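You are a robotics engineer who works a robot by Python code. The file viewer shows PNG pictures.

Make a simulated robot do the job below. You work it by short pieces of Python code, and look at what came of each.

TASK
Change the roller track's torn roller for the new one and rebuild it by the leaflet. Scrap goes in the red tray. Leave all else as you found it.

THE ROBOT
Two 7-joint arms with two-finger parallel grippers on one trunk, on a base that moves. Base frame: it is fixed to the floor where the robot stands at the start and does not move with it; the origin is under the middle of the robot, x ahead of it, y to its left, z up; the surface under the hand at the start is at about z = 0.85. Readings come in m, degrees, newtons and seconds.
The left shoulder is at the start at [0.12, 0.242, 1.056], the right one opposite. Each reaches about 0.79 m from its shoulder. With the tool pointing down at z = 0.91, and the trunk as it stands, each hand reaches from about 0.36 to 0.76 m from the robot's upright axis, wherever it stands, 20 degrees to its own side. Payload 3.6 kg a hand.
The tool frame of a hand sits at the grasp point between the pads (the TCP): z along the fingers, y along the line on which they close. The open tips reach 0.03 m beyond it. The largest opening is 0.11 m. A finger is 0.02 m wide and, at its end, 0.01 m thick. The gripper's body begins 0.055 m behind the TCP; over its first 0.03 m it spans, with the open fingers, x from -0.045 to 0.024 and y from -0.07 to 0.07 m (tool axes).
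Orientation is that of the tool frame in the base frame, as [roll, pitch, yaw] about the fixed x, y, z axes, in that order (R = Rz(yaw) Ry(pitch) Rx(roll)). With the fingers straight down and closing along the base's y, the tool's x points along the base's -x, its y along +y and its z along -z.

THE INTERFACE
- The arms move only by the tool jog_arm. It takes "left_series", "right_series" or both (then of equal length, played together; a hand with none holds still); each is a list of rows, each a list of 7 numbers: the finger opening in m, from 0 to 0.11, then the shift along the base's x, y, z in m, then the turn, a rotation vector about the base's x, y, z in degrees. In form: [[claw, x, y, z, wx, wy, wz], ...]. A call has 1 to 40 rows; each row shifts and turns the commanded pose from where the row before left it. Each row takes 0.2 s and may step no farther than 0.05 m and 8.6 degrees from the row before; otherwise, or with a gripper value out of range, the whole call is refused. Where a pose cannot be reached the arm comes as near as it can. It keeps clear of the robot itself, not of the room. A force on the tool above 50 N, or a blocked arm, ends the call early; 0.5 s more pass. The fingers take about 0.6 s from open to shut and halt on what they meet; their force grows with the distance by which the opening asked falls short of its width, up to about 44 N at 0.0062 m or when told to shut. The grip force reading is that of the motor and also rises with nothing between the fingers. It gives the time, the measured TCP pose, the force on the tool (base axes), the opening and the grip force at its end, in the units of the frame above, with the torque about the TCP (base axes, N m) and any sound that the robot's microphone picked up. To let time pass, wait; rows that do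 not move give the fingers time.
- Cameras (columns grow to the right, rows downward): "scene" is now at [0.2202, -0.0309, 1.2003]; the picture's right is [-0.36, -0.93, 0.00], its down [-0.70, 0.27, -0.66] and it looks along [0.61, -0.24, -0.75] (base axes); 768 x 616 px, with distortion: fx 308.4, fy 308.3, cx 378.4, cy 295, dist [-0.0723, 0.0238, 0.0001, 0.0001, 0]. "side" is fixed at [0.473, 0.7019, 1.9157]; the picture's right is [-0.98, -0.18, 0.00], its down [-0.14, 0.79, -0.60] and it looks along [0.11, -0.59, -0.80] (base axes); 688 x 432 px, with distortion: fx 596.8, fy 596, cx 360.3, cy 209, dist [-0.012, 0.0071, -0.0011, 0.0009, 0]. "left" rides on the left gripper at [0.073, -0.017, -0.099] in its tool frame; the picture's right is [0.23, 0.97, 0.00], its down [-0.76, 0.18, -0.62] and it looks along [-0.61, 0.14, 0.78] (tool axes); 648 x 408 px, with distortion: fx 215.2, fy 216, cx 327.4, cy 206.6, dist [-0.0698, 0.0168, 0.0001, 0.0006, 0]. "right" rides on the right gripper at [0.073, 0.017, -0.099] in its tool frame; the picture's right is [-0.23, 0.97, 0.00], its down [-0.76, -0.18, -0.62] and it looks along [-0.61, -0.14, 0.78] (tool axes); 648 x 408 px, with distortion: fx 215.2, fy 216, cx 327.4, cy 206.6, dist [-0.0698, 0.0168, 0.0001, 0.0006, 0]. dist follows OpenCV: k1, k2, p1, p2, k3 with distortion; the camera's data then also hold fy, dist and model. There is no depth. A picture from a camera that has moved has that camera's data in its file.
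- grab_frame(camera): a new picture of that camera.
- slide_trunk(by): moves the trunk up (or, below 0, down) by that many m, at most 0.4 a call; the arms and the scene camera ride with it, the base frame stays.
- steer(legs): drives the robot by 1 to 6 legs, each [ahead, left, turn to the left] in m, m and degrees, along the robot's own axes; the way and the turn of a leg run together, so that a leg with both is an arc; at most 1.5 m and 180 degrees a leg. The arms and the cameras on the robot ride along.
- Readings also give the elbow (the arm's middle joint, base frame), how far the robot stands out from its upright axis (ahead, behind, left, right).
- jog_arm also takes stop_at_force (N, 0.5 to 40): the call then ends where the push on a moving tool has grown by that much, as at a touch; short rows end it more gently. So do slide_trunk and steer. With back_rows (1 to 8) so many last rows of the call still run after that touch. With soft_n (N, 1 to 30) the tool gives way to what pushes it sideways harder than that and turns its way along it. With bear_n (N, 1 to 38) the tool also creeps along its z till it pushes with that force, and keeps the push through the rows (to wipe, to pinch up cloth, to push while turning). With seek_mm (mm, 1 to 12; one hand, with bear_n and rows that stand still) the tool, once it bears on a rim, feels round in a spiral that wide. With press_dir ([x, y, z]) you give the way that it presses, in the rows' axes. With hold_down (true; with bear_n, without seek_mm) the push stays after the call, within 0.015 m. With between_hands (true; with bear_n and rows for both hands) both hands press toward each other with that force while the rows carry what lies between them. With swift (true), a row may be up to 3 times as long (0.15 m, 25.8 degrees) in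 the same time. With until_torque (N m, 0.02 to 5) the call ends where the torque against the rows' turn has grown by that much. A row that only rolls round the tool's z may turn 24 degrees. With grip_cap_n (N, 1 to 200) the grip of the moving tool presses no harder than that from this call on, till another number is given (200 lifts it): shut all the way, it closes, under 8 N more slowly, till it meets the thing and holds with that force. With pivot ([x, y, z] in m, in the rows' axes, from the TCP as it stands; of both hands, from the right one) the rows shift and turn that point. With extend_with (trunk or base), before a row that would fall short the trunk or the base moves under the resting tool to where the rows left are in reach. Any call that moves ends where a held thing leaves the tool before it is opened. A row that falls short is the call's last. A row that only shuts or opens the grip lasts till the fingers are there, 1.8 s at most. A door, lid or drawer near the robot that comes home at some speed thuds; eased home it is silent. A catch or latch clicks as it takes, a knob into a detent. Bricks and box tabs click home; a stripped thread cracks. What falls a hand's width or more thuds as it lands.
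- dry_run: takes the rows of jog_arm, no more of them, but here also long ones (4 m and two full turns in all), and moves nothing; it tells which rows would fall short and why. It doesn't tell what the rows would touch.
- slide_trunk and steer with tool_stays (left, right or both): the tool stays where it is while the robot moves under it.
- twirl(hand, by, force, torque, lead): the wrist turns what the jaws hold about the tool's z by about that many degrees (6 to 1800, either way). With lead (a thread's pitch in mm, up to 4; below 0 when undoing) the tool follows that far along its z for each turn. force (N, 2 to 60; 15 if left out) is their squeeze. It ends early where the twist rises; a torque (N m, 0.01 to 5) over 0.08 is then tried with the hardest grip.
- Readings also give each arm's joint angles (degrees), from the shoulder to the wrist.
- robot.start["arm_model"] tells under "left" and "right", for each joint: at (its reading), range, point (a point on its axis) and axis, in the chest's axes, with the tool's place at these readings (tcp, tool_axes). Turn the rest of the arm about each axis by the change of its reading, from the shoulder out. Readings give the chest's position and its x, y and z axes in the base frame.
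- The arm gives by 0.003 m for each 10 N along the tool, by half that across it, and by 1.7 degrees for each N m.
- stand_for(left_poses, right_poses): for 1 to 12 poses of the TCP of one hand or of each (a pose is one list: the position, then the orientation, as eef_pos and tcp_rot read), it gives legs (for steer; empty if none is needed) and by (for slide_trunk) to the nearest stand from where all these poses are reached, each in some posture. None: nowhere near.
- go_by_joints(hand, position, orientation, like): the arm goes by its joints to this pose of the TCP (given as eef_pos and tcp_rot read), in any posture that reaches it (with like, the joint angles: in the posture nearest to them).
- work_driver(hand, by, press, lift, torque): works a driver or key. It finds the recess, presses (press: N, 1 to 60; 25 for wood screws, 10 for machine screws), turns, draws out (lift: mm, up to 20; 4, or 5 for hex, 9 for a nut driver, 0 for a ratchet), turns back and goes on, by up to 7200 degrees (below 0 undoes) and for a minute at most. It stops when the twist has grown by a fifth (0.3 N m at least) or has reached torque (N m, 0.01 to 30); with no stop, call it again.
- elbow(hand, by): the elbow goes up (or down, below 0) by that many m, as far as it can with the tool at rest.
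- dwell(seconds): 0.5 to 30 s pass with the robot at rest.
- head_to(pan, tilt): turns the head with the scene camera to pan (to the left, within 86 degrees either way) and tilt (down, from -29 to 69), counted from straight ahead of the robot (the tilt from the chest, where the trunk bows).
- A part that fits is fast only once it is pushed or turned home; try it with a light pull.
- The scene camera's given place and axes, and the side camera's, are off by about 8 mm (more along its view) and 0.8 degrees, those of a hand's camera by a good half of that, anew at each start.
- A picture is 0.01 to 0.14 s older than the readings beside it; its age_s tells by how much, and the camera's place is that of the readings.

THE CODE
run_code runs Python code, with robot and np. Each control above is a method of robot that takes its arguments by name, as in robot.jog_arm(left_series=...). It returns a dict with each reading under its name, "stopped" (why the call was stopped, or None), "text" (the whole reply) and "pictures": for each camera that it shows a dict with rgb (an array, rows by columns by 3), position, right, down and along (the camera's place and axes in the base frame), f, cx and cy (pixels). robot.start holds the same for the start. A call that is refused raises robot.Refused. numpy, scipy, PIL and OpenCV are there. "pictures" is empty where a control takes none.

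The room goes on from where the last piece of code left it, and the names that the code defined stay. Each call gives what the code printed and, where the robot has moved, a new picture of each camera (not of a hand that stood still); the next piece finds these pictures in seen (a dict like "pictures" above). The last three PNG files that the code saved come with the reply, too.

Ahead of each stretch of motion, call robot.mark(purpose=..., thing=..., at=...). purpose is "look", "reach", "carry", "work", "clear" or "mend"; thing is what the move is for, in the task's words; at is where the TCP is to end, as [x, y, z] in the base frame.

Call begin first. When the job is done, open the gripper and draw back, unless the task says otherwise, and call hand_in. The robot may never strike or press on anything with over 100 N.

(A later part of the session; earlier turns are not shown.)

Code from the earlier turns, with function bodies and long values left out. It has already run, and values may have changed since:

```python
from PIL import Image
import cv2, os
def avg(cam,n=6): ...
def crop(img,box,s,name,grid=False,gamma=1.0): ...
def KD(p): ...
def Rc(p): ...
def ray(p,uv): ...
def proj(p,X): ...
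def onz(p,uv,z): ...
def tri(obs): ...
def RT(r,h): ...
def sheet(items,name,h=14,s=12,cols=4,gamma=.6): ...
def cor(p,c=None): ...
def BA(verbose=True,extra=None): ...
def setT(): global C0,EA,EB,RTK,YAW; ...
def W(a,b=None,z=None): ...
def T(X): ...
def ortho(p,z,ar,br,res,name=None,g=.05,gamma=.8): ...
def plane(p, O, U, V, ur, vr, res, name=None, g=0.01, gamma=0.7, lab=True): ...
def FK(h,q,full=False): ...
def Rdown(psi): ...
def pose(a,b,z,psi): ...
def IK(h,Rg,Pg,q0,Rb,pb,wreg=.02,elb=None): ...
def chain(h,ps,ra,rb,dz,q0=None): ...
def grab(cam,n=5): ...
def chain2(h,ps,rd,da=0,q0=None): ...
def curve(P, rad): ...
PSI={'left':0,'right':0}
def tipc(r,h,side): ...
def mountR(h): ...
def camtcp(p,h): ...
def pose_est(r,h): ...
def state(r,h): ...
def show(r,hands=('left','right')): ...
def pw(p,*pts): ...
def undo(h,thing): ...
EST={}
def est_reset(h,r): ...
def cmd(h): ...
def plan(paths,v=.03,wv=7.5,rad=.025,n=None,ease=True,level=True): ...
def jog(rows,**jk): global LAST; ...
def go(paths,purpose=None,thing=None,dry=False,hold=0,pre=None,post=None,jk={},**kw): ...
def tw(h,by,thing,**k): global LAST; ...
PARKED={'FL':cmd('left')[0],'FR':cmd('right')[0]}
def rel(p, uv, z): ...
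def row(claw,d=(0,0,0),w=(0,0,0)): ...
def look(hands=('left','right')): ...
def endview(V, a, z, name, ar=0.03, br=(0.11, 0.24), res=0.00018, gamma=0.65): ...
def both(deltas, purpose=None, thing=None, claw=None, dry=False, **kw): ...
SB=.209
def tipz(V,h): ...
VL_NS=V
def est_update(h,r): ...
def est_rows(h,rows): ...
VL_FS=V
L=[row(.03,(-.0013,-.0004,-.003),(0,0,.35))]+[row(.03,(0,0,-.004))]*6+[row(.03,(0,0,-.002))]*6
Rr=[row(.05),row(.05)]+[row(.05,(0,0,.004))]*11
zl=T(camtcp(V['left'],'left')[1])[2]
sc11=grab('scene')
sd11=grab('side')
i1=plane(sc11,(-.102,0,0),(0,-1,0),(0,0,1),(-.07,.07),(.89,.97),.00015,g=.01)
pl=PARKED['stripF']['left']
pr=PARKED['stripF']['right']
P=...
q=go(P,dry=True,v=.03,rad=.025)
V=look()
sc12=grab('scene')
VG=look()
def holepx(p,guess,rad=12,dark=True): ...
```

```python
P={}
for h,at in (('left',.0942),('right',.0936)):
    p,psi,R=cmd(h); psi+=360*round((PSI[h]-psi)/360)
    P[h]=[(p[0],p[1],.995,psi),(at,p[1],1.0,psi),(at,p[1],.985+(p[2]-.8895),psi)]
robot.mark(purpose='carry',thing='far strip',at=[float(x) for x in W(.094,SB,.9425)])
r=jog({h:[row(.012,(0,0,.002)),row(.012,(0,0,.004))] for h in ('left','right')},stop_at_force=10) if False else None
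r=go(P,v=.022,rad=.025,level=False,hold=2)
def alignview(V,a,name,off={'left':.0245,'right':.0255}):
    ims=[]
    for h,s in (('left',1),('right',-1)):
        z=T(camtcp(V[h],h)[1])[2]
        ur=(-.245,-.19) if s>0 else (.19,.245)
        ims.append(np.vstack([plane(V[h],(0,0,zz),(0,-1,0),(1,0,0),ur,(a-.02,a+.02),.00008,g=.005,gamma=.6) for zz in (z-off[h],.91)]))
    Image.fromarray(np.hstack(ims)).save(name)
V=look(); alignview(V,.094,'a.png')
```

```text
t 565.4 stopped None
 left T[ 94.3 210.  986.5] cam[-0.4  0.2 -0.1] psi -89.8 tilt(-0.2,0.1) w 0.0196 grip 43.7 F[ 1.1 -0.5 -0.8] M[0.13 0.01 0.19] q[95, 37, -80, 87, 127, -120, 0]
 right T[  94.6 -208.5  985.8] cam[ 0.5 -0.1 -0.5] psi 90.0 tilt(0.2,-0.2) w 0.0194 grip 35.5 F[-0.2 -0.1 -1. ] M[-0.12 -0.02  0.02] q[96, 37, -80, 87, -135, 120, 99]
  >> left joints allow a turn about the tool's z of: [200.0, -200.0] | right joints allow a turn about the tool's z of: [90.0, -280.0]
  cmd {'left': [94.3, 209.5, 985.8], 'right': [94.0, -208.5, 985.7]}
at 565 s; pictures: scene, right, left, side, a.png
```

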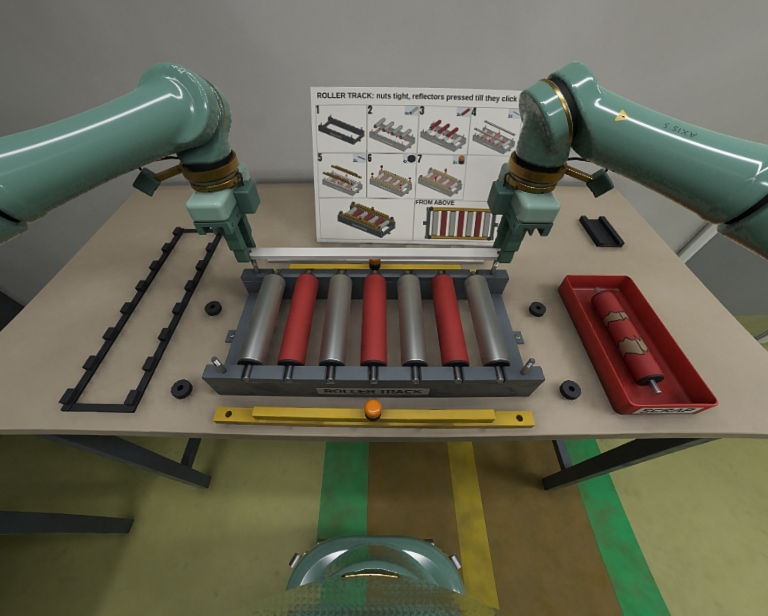

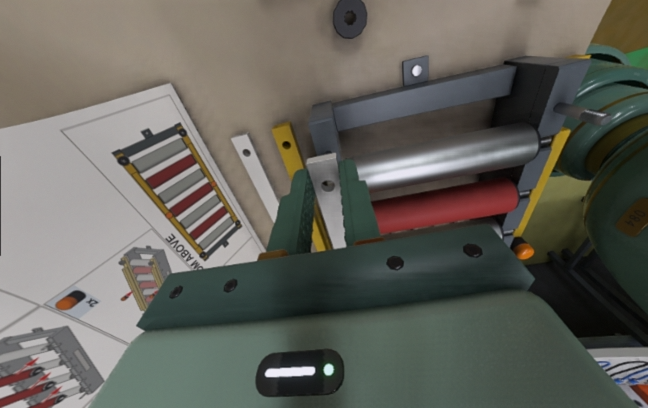

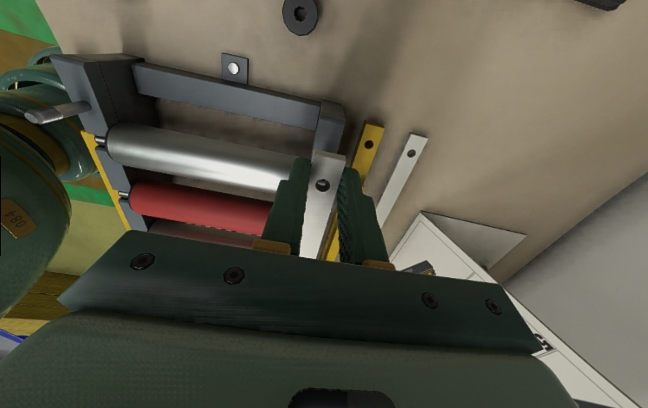

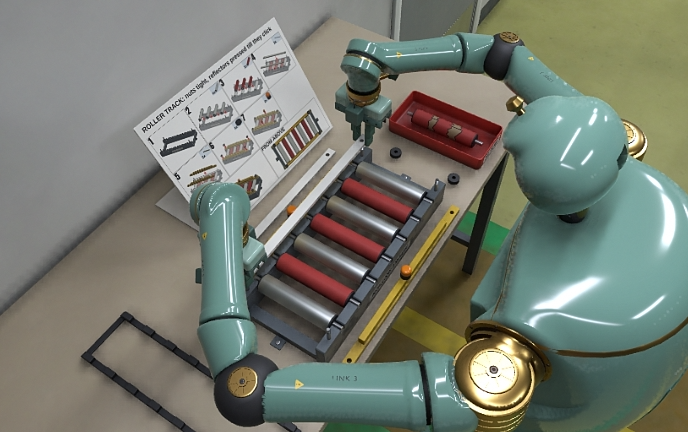

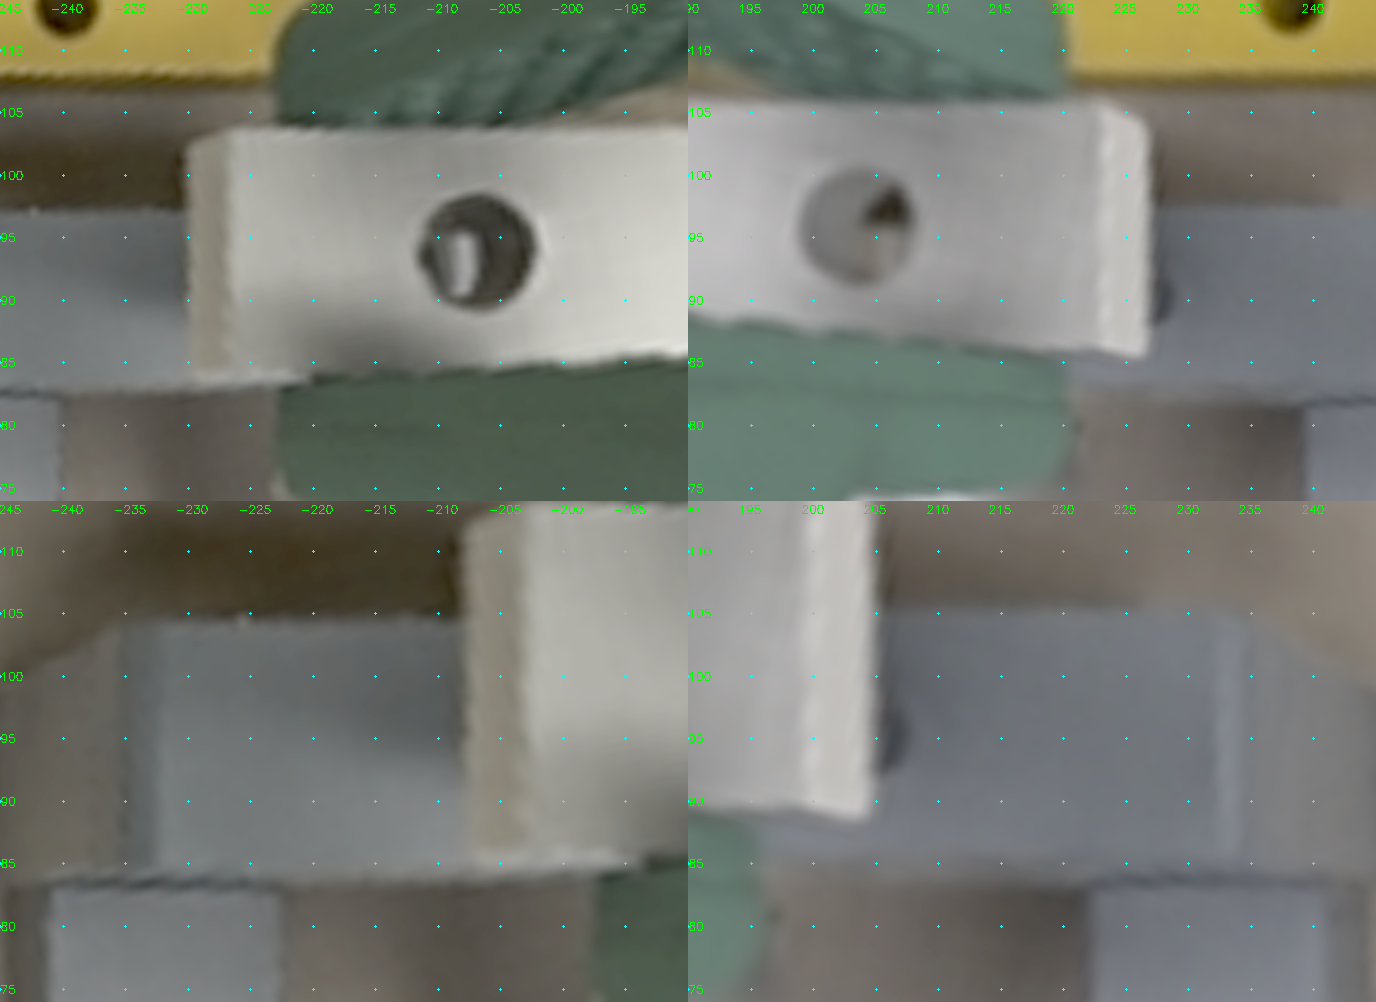

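```python
def lower(dl,dr,claw,total,f=7):
    rows={}
    for h,d in (('left',dl),('right',dr)):
        R=[row(claw,(d[0],d[1],-.0005)),row(claw,(0,0,-.0015))]+[row(claw,(0,0,-.002))]*4
        rest=total-.010-.006; n=int(np.ceil(rest/.005)); R+=[row(claw,(0,0,-rest/n))]*n+[row(claw,(0,0,-.002))]*3
        rows[h]=R
    return jog(rows,stop_at_force=f)
r=lower((.0007,-.0014),(-.0005,-.0014),.012,.0445)
V=look()
Image.fromarray(endview(V,.094,.9175,None,br=(.15,.25),res=.00014,ar=.022)).save('a.png')
sc13=grab('scene')
plane(sc13,(.084,0,0),(0,-1,0),(0,0,1),(-.25,.25),(.89,.97),.00033,'b.png',g=.02);
```

```text
t 569.1 stopped stopped in row 15 (left hand): the force on the tool changed by as much as was asked; the commanded pose now lies on the row's line, as far along as the tool got
 left T[ 95.3 208.5 944.4] cam[-0.2  0.4 -0.6] psi -90.3 tilt(-0.1,-0.2) w 0.0196 grip 44.2 F[-4.4  0.2  2.8] M[-0.02  0.04  0.06] q[90, 37, -79, 86, 120, -116, -3]
 right T[  93.2 -211.   944.6] cam[0.2 0.3 0.6] psi 89.8 tilt(0.2,0.1) w 0.0194 grip 35.8 F[ 3.2  0.8 -1.2] M[ 0.02 -0.02 -0.07] q[90, 38, -80, 88, -136, 115, 101]
  >> left joints allow a turn about the tool's z of: [190.0, -200.0] | right joints allow a turn about the tool's z of: [80.0, -280.0] | stopped in row 15 (left hand): the force on the tool changed by as much as was asked; the commanded pose now lies on the row's line, as far along as the tool got
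  cmd {'left': [95.0, 208.1, 944.4], 'right': [93.5, -209.9, 944.6]}
at 569 s; pictures: scene, right, left, side, a.png, b.png
```

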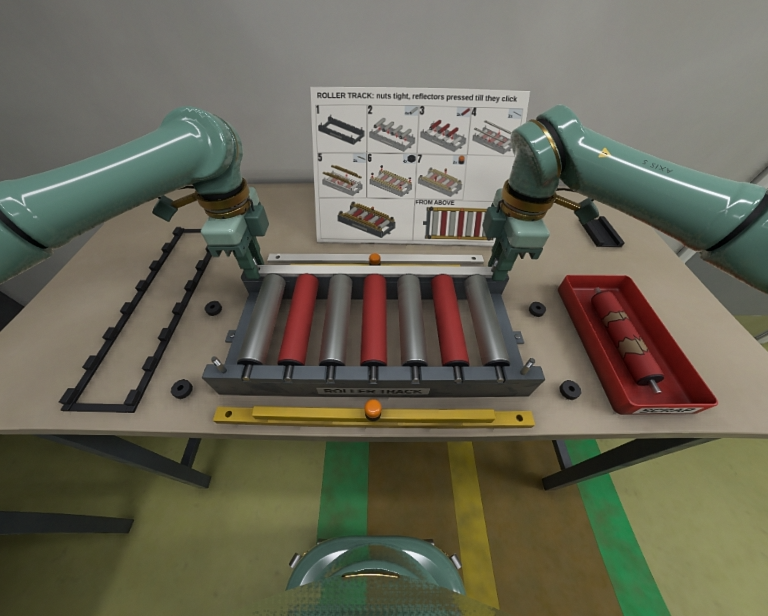

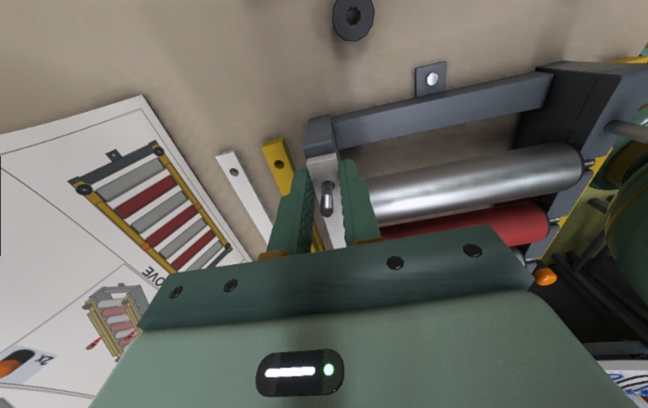

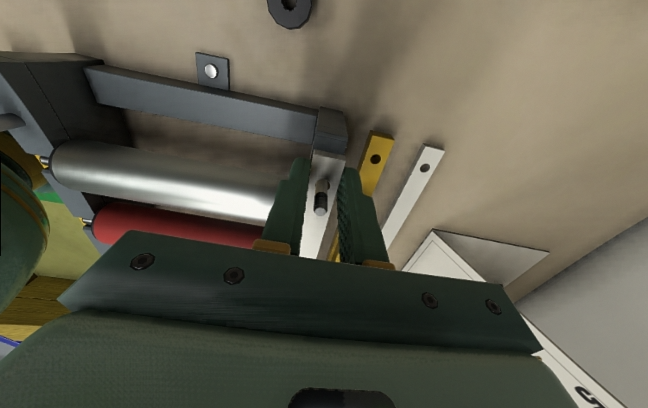

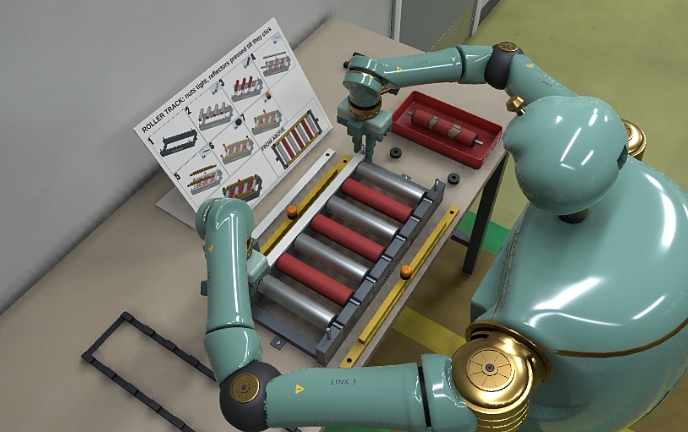

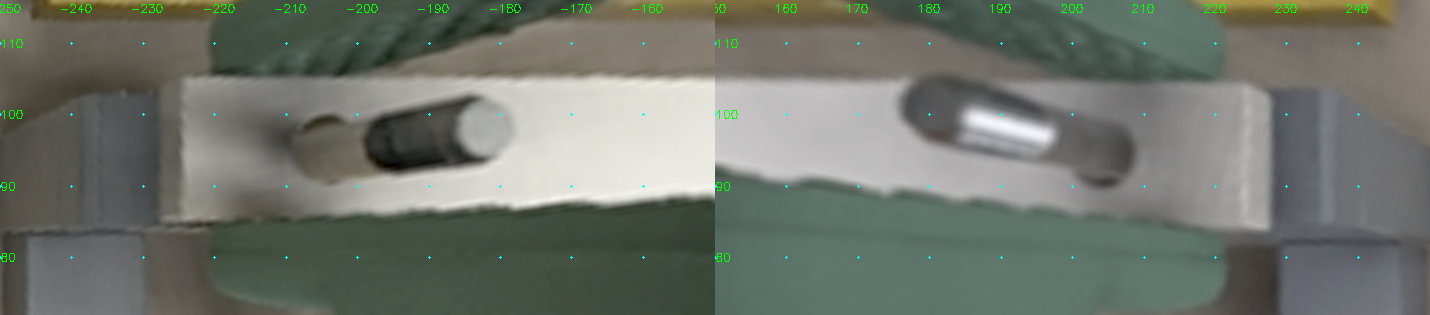

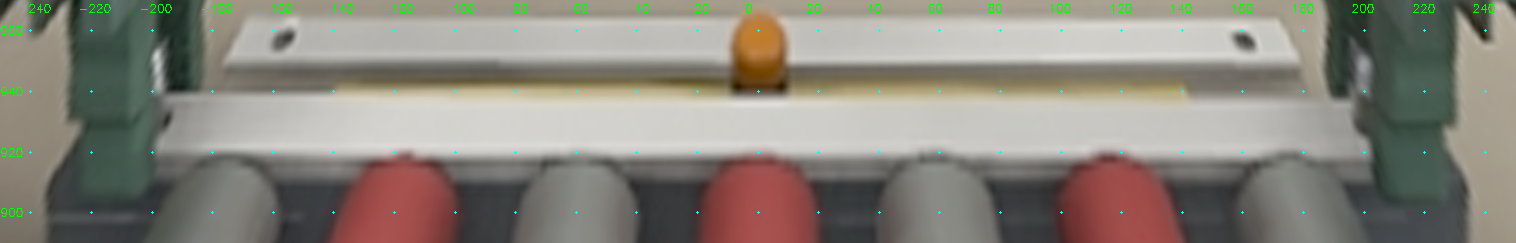

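```python
robot.mark(purpose='clear',thing='far strip',at=[float(x) for x in W(.094,SB,.99)])
r=jog({'left':[row(.012,(-.0008,0,0)),row(.03),row(.03),row(.032,(0,0,.008)),row(.034,(0,0,.018)),row(.036,(0,0,.02))],
       'right':[row(.012,(.0006,0,-.0005)),row(.03),row(.03),row(.032,(0,0,.008)),row(.034,(0,0,.018)),row(.036,(0,0,.02))]})
VS=look()
pl=PARKED['stripN']['left'];pr=PARKED['stripN']['right']; print(pl,pr)
P={'left':[(.1,.2085,1.005,-90),(.191,.2085,1.0,-90),(.191,.2085,.893,-90)],
   'right':[(.1,-.209,1.005,-270),(.190,-.209,1.0,-270),(.190,-.209,.893,-270)]}
r=go(P,'reach','near strip',v=.028,rad=.025)
V=look()
Image.fromarray(np.vstack([endview(VS,.094,.9175,None,br=(.15,.25),res=.00014,ar=.02),endview(V,.19,.8575,None,br=(.15,.25),res=.00014),endview(V,.19,tipz(V,'left'),None,br=(.15,.25),res=.00014)])).save('a.png'); print(tipz(V,'left'),tipz(V,'right'))
```

```text
t 571.2 stopped None
 left T[ 96.2 208.3 990.5] cam[-0.1  0.1  0.2] psi -90.4 tilt(-0.1,-0.2) w 0.0385 grip 0.1 F[-0.6 -0.6  0.5] M[ 0.02 -0.    0.02] q[96, 37, -80, 86, 128, -120, 0]
 right T[  94.7 -211.   990.7] cam[-0.1 -0.1  0.2] psi 89.9 tilt(-0.2,0.1) w 0.0356 grip 0.1 F[ 0.5 -0.2  0.7] M[0.05 0.01 0.  ] q[96, 37, -80, 86, -134, 120, 98]
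  >> left joints allow a turn about the tool's z of: [200.0, -200.0] | right joints allow a turn about the tool's z of: [90.0, -280.0]
  cmd {'left': [95.0, 208.2, 990.5], 'right': [94.3, -210.4, 990.3]}
[0.1905 0.2076 0.881 ] [ 0.1902 -0.2094  0.881 ]
t 573.5 stopped None
 left T[188.5 209.4 894.2] cam[ 0.1 -0.3  0.5] psi -90.0 tilt(0.1,0.1) w 0.0354 grip 0.0 F[-0.1 -0.1 -0.3] M[ 0.01  0.   -0.04] q[87, 18, -75, 46, 108, -108, -29]
 right T[ 189.7 -210.5  892.6] cam[ 1.1 -0.1  0.2] psi 89.8 tilt(0.1,-0.3) w 0.0356 grip 0.1 F[ 0.4 -0.5 -0.7] M[ 0.01  0.04 -0.02] q[90, 18, -82, 45, -133, 104, 84]
  >> left joints allow a turn about the tool's z of: [140.0, -210.0] | right joints allow a turn about the tool's z of: [100.0, -260.0]
  cmd {'left': [189.9, 208.9, 893.5], 'right': [189.9, -209.6, 892.8]}
0.8646184890118006 0.8627835175756381
at 573 s; pictures: scene, right, left, side, a.png
```

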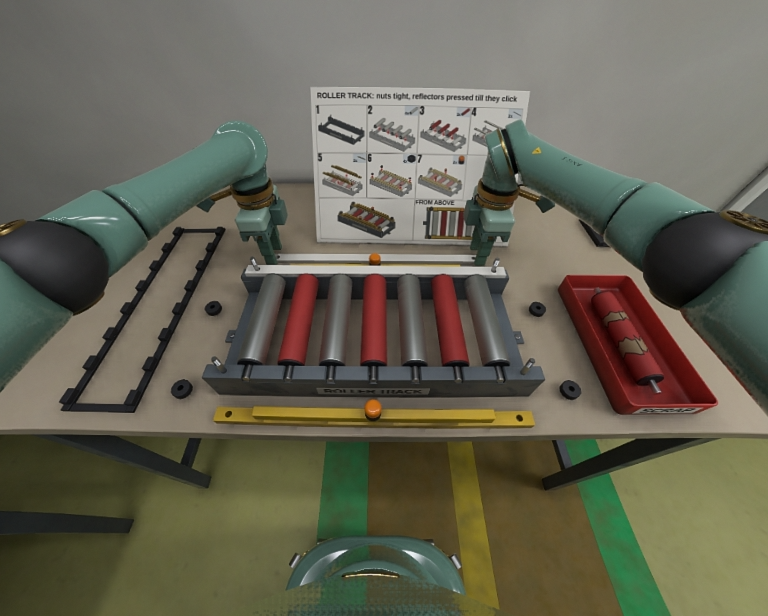

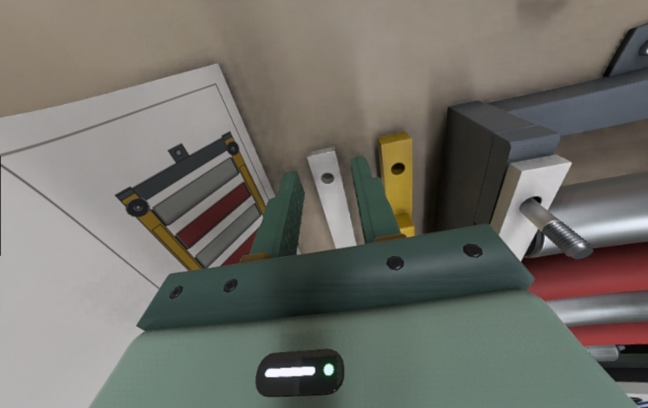

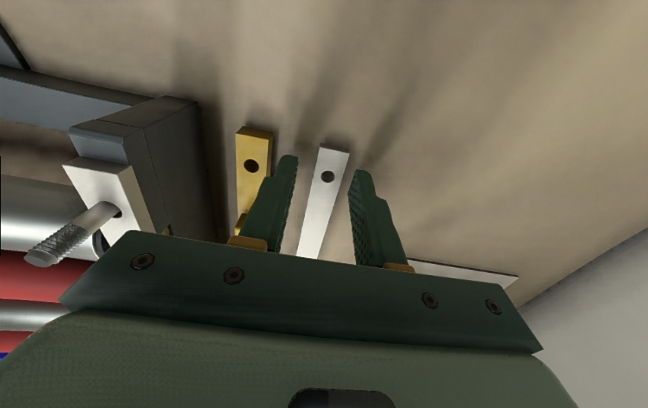

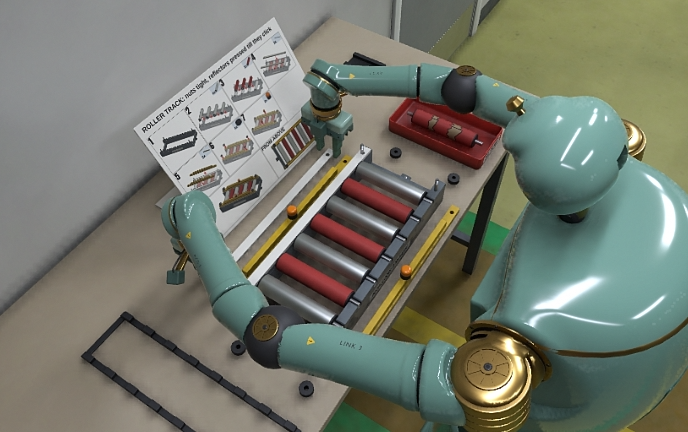

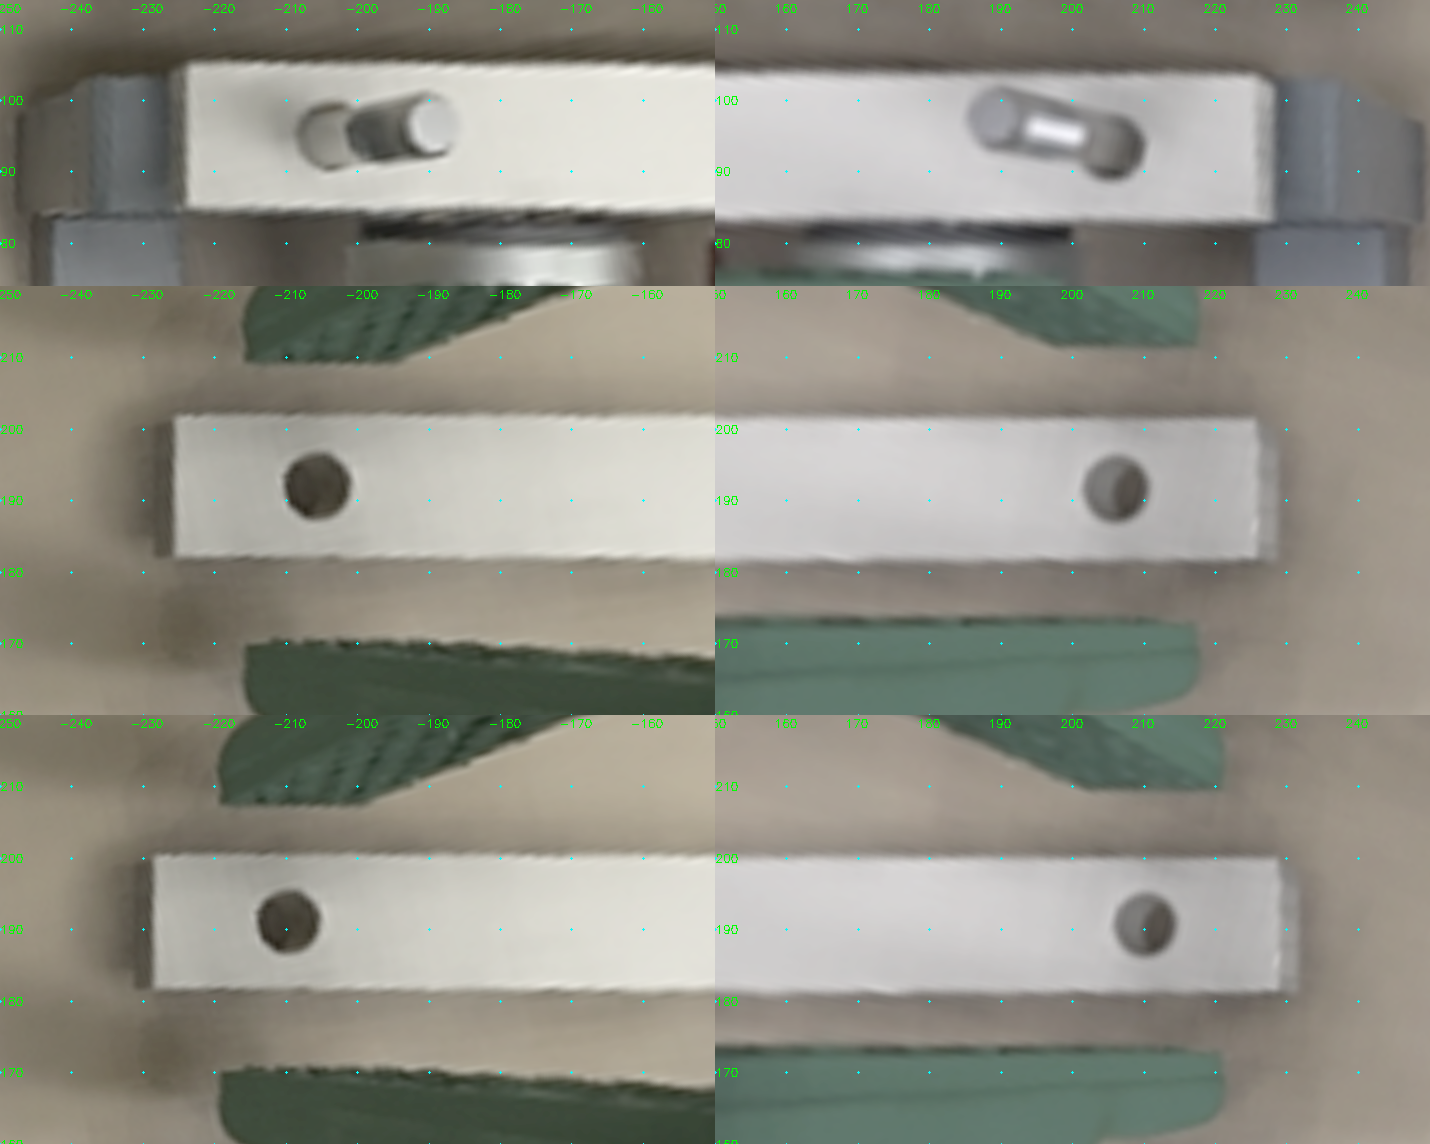

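```python
robot.mark(purpose='reach',thing='near strip',at=[float(x) for x in W(.192,SB,.882)])
r=jog({'left':[row(.031,(.003,0,-.008)),row(.028,(0,0,-.004)),row(.028),row(.012),row(.012),row(.012)],
       'right':[row(.031,(0,0,-.008)),row(.028,(0,0,-.0035)),row(.028),row(.012),row(.012),row(.012)]})
VG=look()
sheet([(VG['left'],(323,175)),(VL_NS['left'],(323,175)),(VG['right'],(327,175)),(VL_NS['right'],(327,175))],'b.png',h=36,s=6,cols=4,gamma=.7)
ok=all(.017<r[h+'_width']<.0215 and r[h+'_finger_force']>15 and abs(r[h+'_contact_force'][2])<6 for h in ('left','right')); print(ok)
if ok:
    P={}
    for h,at in (('left',-.0938),('right',-.0935)):
        p,psi,R=cmd(h); psi+=360*round((PSI[h]-psi)/360)
        P[h]=[(p[0],p[1],1.005,psi),(at,p[1],1.01,psi),(at,p[1],.985+(p[2]-.8815),psi)]
    r=go(P,'carry','near strip',v=.026,rad=.025,level=False,hold=2)
    V=look(); alignview(V,-.094,'a.png',off={'left':.025,'right':.025})
```

```text
t 575.0 stopped None
 left T[191.6 209.  880.4] cam[-0.5 -1.   0.4] psi -89.9 tilt(-0.1,0.2) w 0.0197 grip 35.5 F[ 0.4 -0.6 -0.6] M[ 0.02 -0.04  0.12] q[86, 16, -75, 43, 107, -106, -31]
 right T[ 190.  -209.7  881.1] cam[ 0.5  1.  -1.2] psi 90.0 tilt(-0.1,-0.3) w 0.0195 grip 35.1 F[ 0.  -0.1 -0.1] M[0.01 0.03 0.06] q[88, 18, -82, 44, -133, 103, 84]
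  >> left joints allow a turn about the tool's z of: [140.0, -210.0] | right joints allow a turn about the tool's z of: [90.0, -260.0]
  cmd {'left': [192.5, 208.9, 881.1], 'right': [189.9, -209.7, 881.3]}
True
t 579.1 stopped None
 left T[-92.7 207.8 983.8] cam[ 0.2 -0.2  0. ] psi -89.9 tilt(-0.1,0.2) w 0.0197 grip 35.6 F[ 0.7 -0.8  0.2] M[0.16 0.08 0.1 ] q[99, 55, -85, 134, 130, -115, 26]
 right T[ -93.4 -210.3  985.2] cam[-0.1  0.5  0.4] psi 89.8 tilt(-0.0,-0.4) w 0.0195 grip 35.0 F[-0.6  0.2 -0.7] M[-0.15 -0.02 -0.07] q[89, 55, -73, 134, -133, 125, 125]
  >> left joints allow a turn about the tool's z of: [230.0, -170.0] | right joints allow a turn about the tool's z of: [70.0, -310.0]
  cmd {'left': [-93.4, 208.5, 984.3], 'right': [-93.5, -209.9, 985.0]}
at 579 s; pictures: scene, right, left, side, b.png, a.png
```

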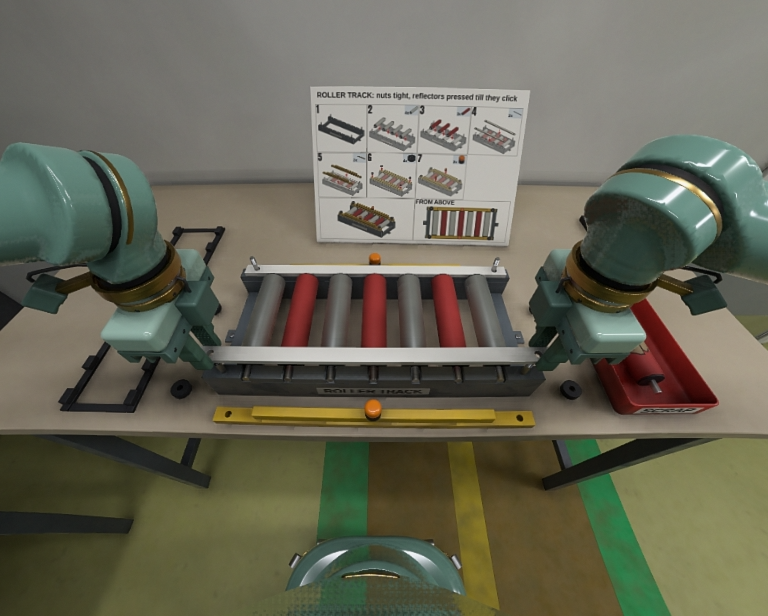

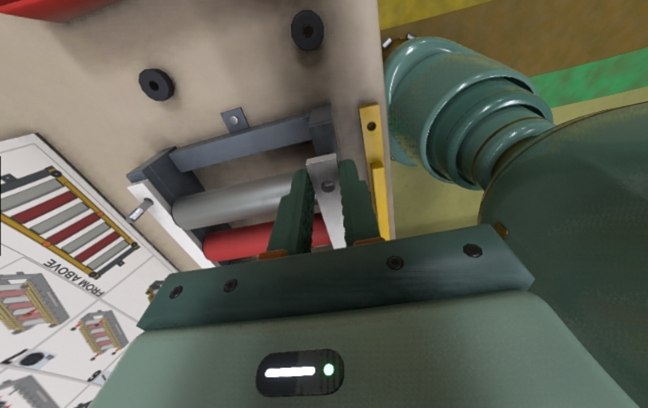

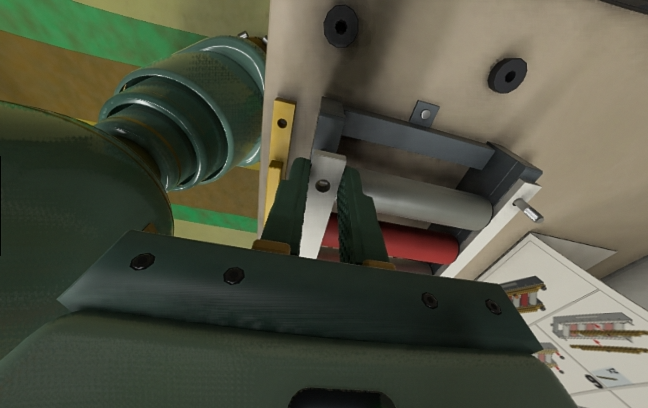

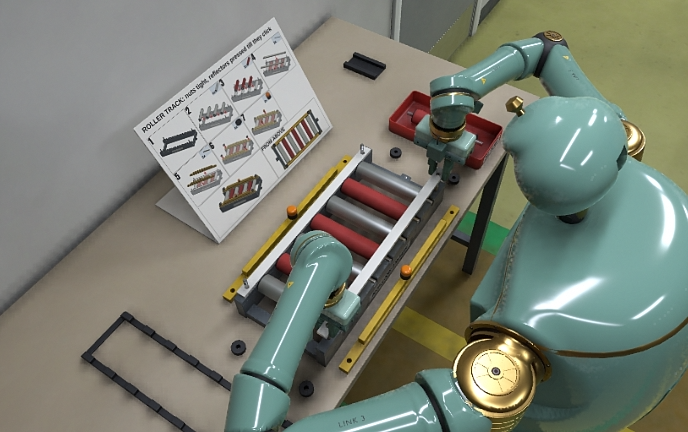

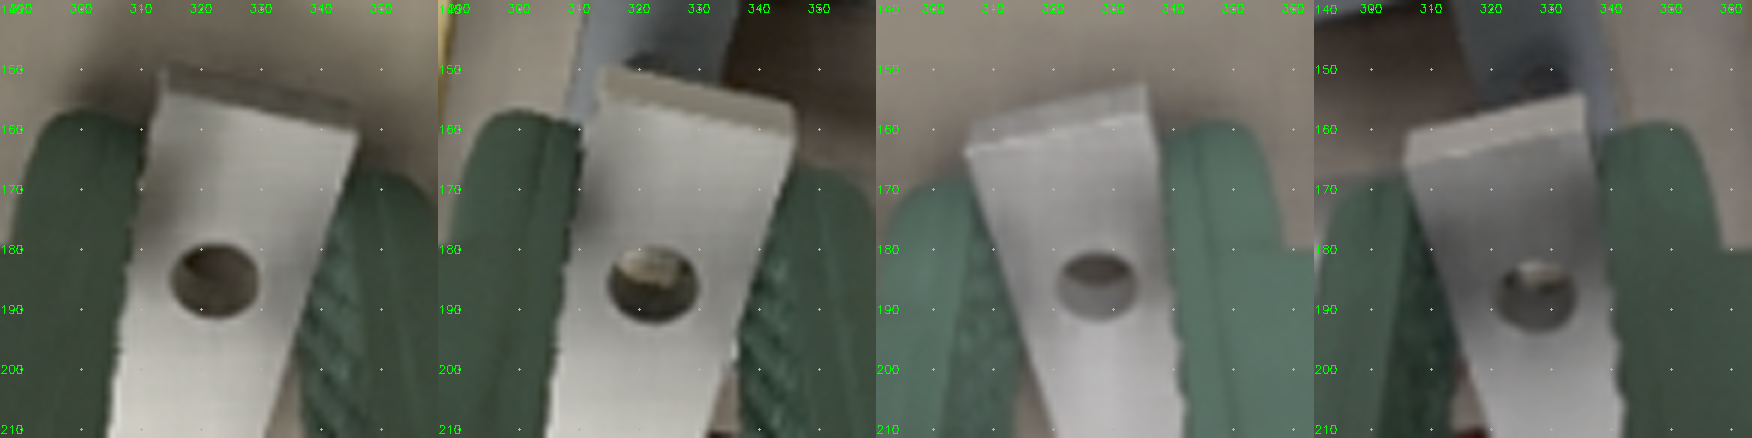

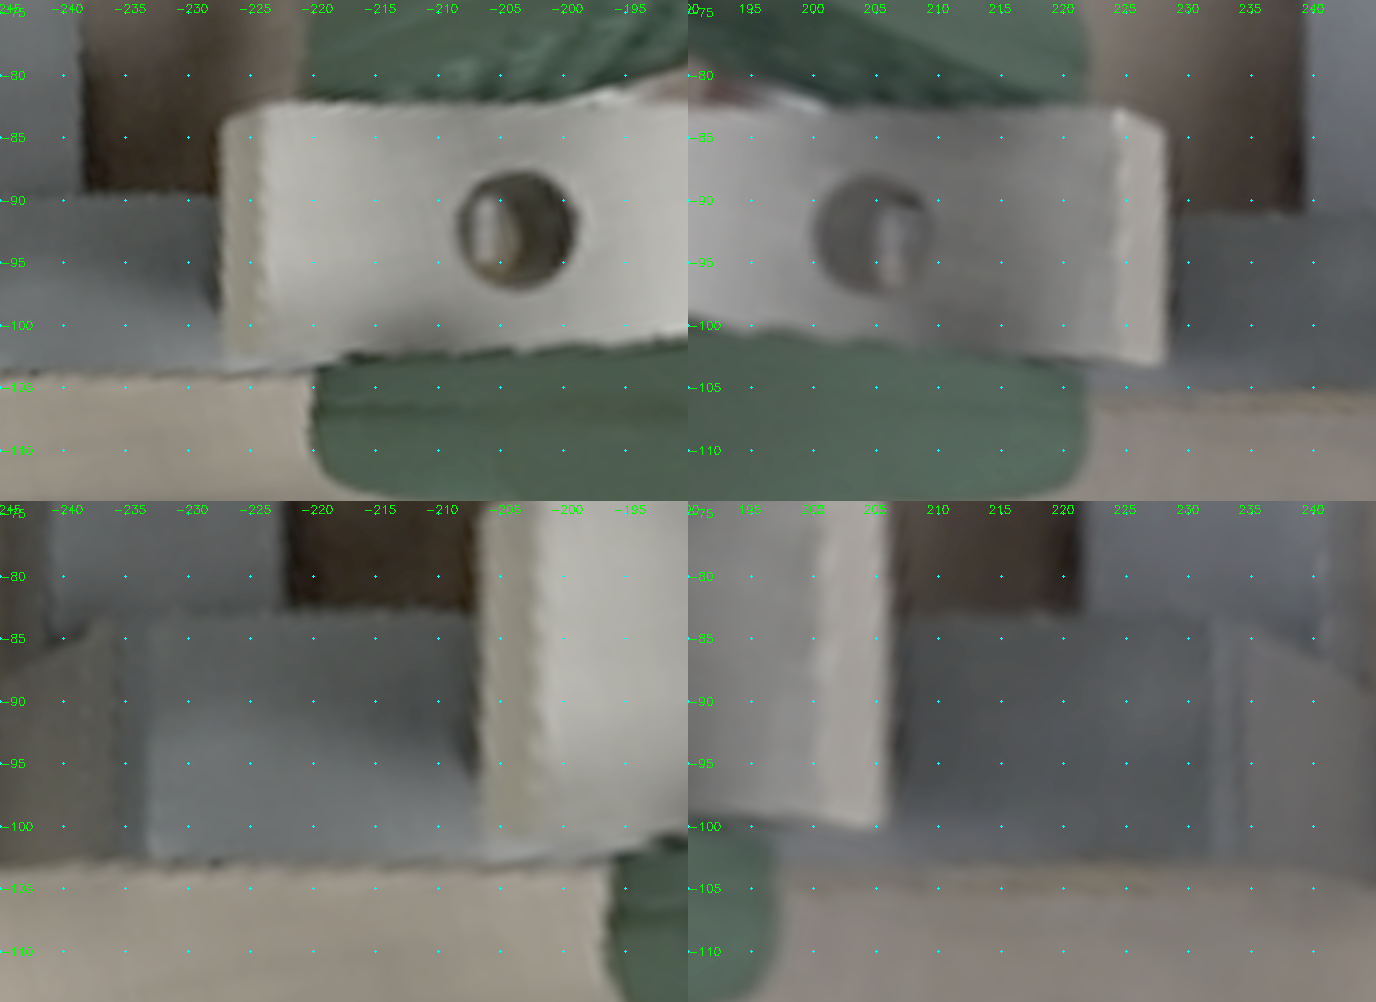

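```python
r=lower((0,.0012),(.0002,.0012),.012,.0455)
V=look()
Image.fromarray(endview(V,-.094,.9175,None,br=(.15,.25),res=.00014,ar=.022)).save('a.png')
sc13=grab('scene')
plane(sc13,(-.104,0,0),(0,-1,0),(0,0,1),(-.25,.25),(.89,.97),.00033,'b.png',g=.02);
```

```text
t 582.9 stopped stopped in row 15 (left hand): the force on the tool changed by as much as was asked; the commanded pose now lies on the row's line, as far along as the tool got
 left T[-91.8 209.2 943.2] cam[-0.2 -0.   0.2] psi -90.1 tilt(0.0,-0.2) w 0.0197 grip 35.8 F[-1.8  0.8  1.8] M[ 0.05 -0.01 -0.02] q[91, 56, -86, 134, 120, -111, 23]
 right T[ -94.7 -209.   942.5] cam[ 0.4 -0.4 -0.4] psi 89.7 tilt(-0.0,-0.1) w 0.0195 grip 35.2 F[0.7 0.3 1.1] M[ 0.18 -0.   -0.02] q[82, 55, -76, 134, -138, 120, 127]
  >> left joints allow a turn about the tool's z of: [220.0, -160.0] | right joints allow a turn about the tool's z of: [60.0, -320.0] | stopped in row 15 (left hand): the force on the tool changed by as much as was asked; the commanded pose now lies on the row's line, as far along as the tool got
  cmd {'left': [-93.4, 209.7, 943.2], 'right': [-93.3, -208.7, 942.5]}
at 583 s; pictures: scene, right, left, side, a.png, b.png
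```

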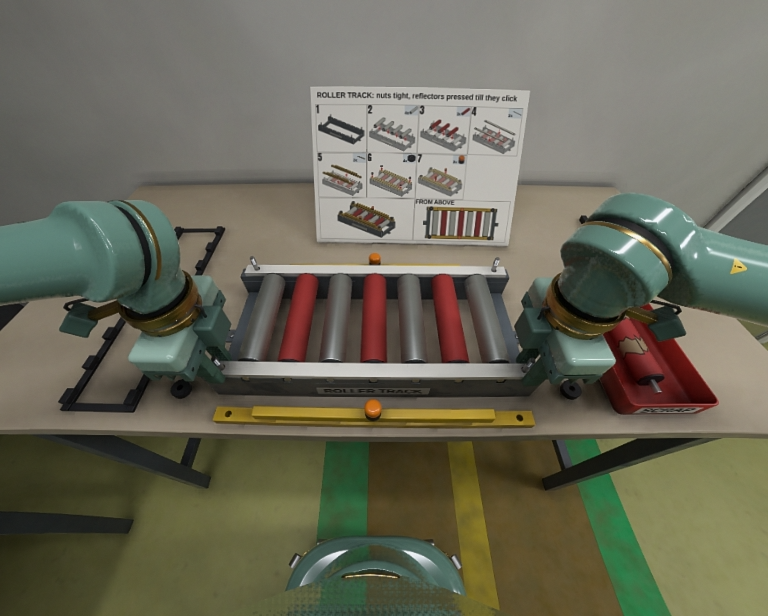

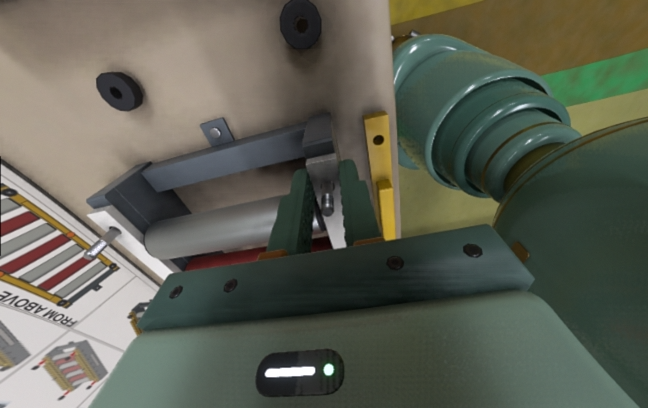

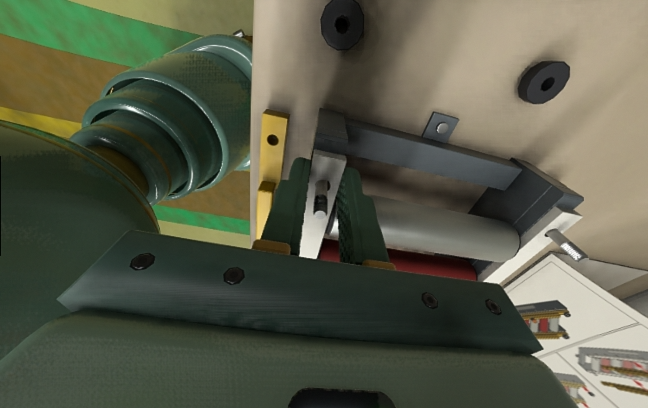

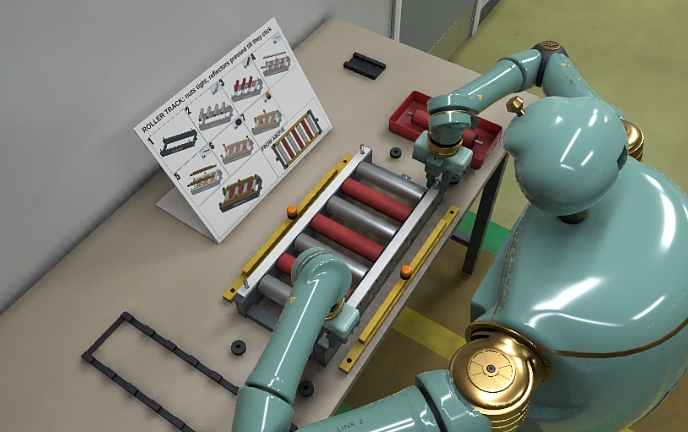

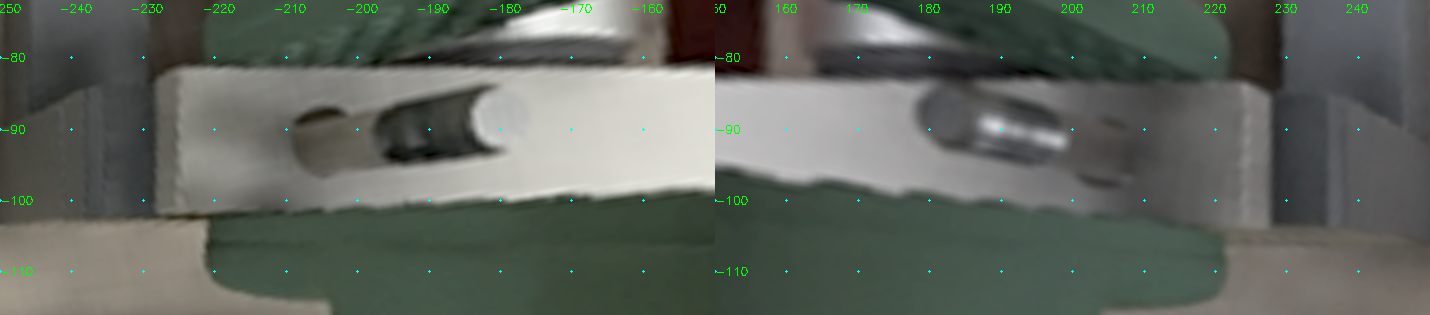

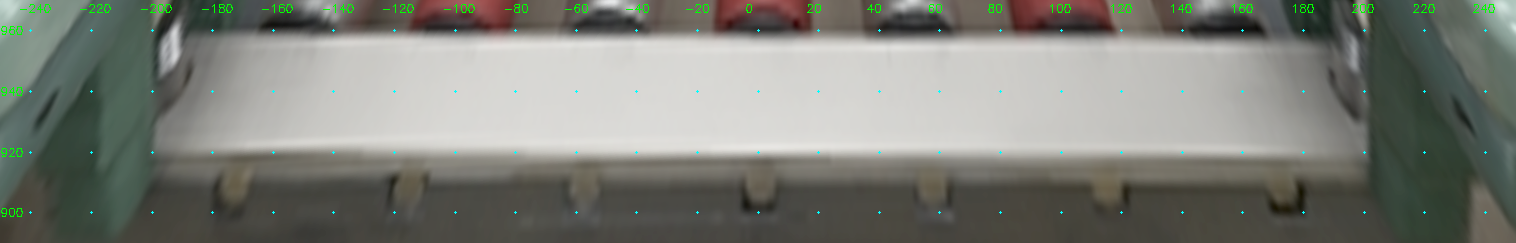

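```python
robot.mark(purpose='clear',thing='near strip',at=[float(x) for x in W(-.094,SB,.99)])
r=jog({'left':[row(.03,(-.0004,0,0)),row(.03),row(.03,(0,0,.008)),row(.03,(0,0,.018)),row(.03,(0,0,.02))],
       'right':[row(.03),row(.03),row(.03,(0,0,.008)),row(.03,(0,0,.018)),row(.03,(0,0,.02))]})
VS=look()
pl=PARKED['railN']['left'];pr=PARKED['railN']['right']; print(pl,pr)
P={'left':[(-.096,.205,1.003,-90,.028),(pl[0],pl[1],1.0,-90,.025),(pl[0],pl[1],.917,-90,.025)],
   'right':[(-.096,-.205,1.003,-270,.028),(pr[0],pr[1],1.0,-270,.025),(pr[0],pr[1],.917,-270,.025)]}
r=go(P,'reach','near rail',v=.025,rad=.015)
V=look(); print(tipz(V,'left'),tipz(V,'right'))
Image.fromarray(np.vstack([endview(VS,-.094,.9175,None,br=(.11,.24),ar=.02)]+[endview(V,-.138,z,None,gamma=.5) for z in (.8645,tipz(V,'left'))])).save('a.png')
```

```text
t 584.6 stopped None
 left T[-93.  209.3 987.9] cam[-0.3 -0.1  0.3] psi -90.1 tilt(0.0,-0.3) w 0.0295 grip 0.1 F[0.7 0.7 0.2] M[ 0.03 -0.01 -0.02] q[99, 56, -85, 134, 131, -114, 26]
 right T[ -92.4 -210.8  988.2] cam[0.5 0.1 0.2] psi 89.8 tilt(-0.1,-0.0) w 0.0294 grip 0.1 F[ 1.1 -0.8 -0.6] M[-0.02  0.02  0.03] q[88, 55, -72, 134, -133, 125, 124]
  >> left joints allow a turn about the tool's z of: [230.0, -170.0] | right joints allow a turn about the tool's z of: [70.0, -310.0]
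  cmd {'left': [-93.5, 209.5, 988.7], 'right': [-92.9, -209.6, 988.4]}
[-0.137   0.1454  0.8963] [-0.1384 -0.1458  0.8987]
t 586.8 stopped None
 left T[-137.   143.4  915.5] cam[ 0.3 -0.2 -0.3] psi -90.1 tilt(0.1,0.1) w 0.0254 grip 0.1 F[-1.1  0.4 -0.4] M[0.03 0.01 0.02] q[90, 43, -92, 138, 114, -109, 41]
 right T[-142.2 -143.1  916.7] cam[ 0.5 -0.4 -0.5] psi 90.1 tilt(-0.2,-0.2) w 0.0264 grip 0.0 F[ 0.1  0.1 -0.3] M[0.01 0.04 0.02] q[78, 42, -80, 140, -146, 122, 143]
  >> left joints allow a turn about the tool's z of: [240.0, -140.0] | right joints allow a turn about the tool's z of: [40.0, -350.0]
  cmd {'left': [-137.0, 144.5, 916.4], 'right': [-140.0, -144.6, 916.9]}
0.885292215304639 0.8861811026000858
at 587 s; pictures: scene, right, left, side, a.png
```

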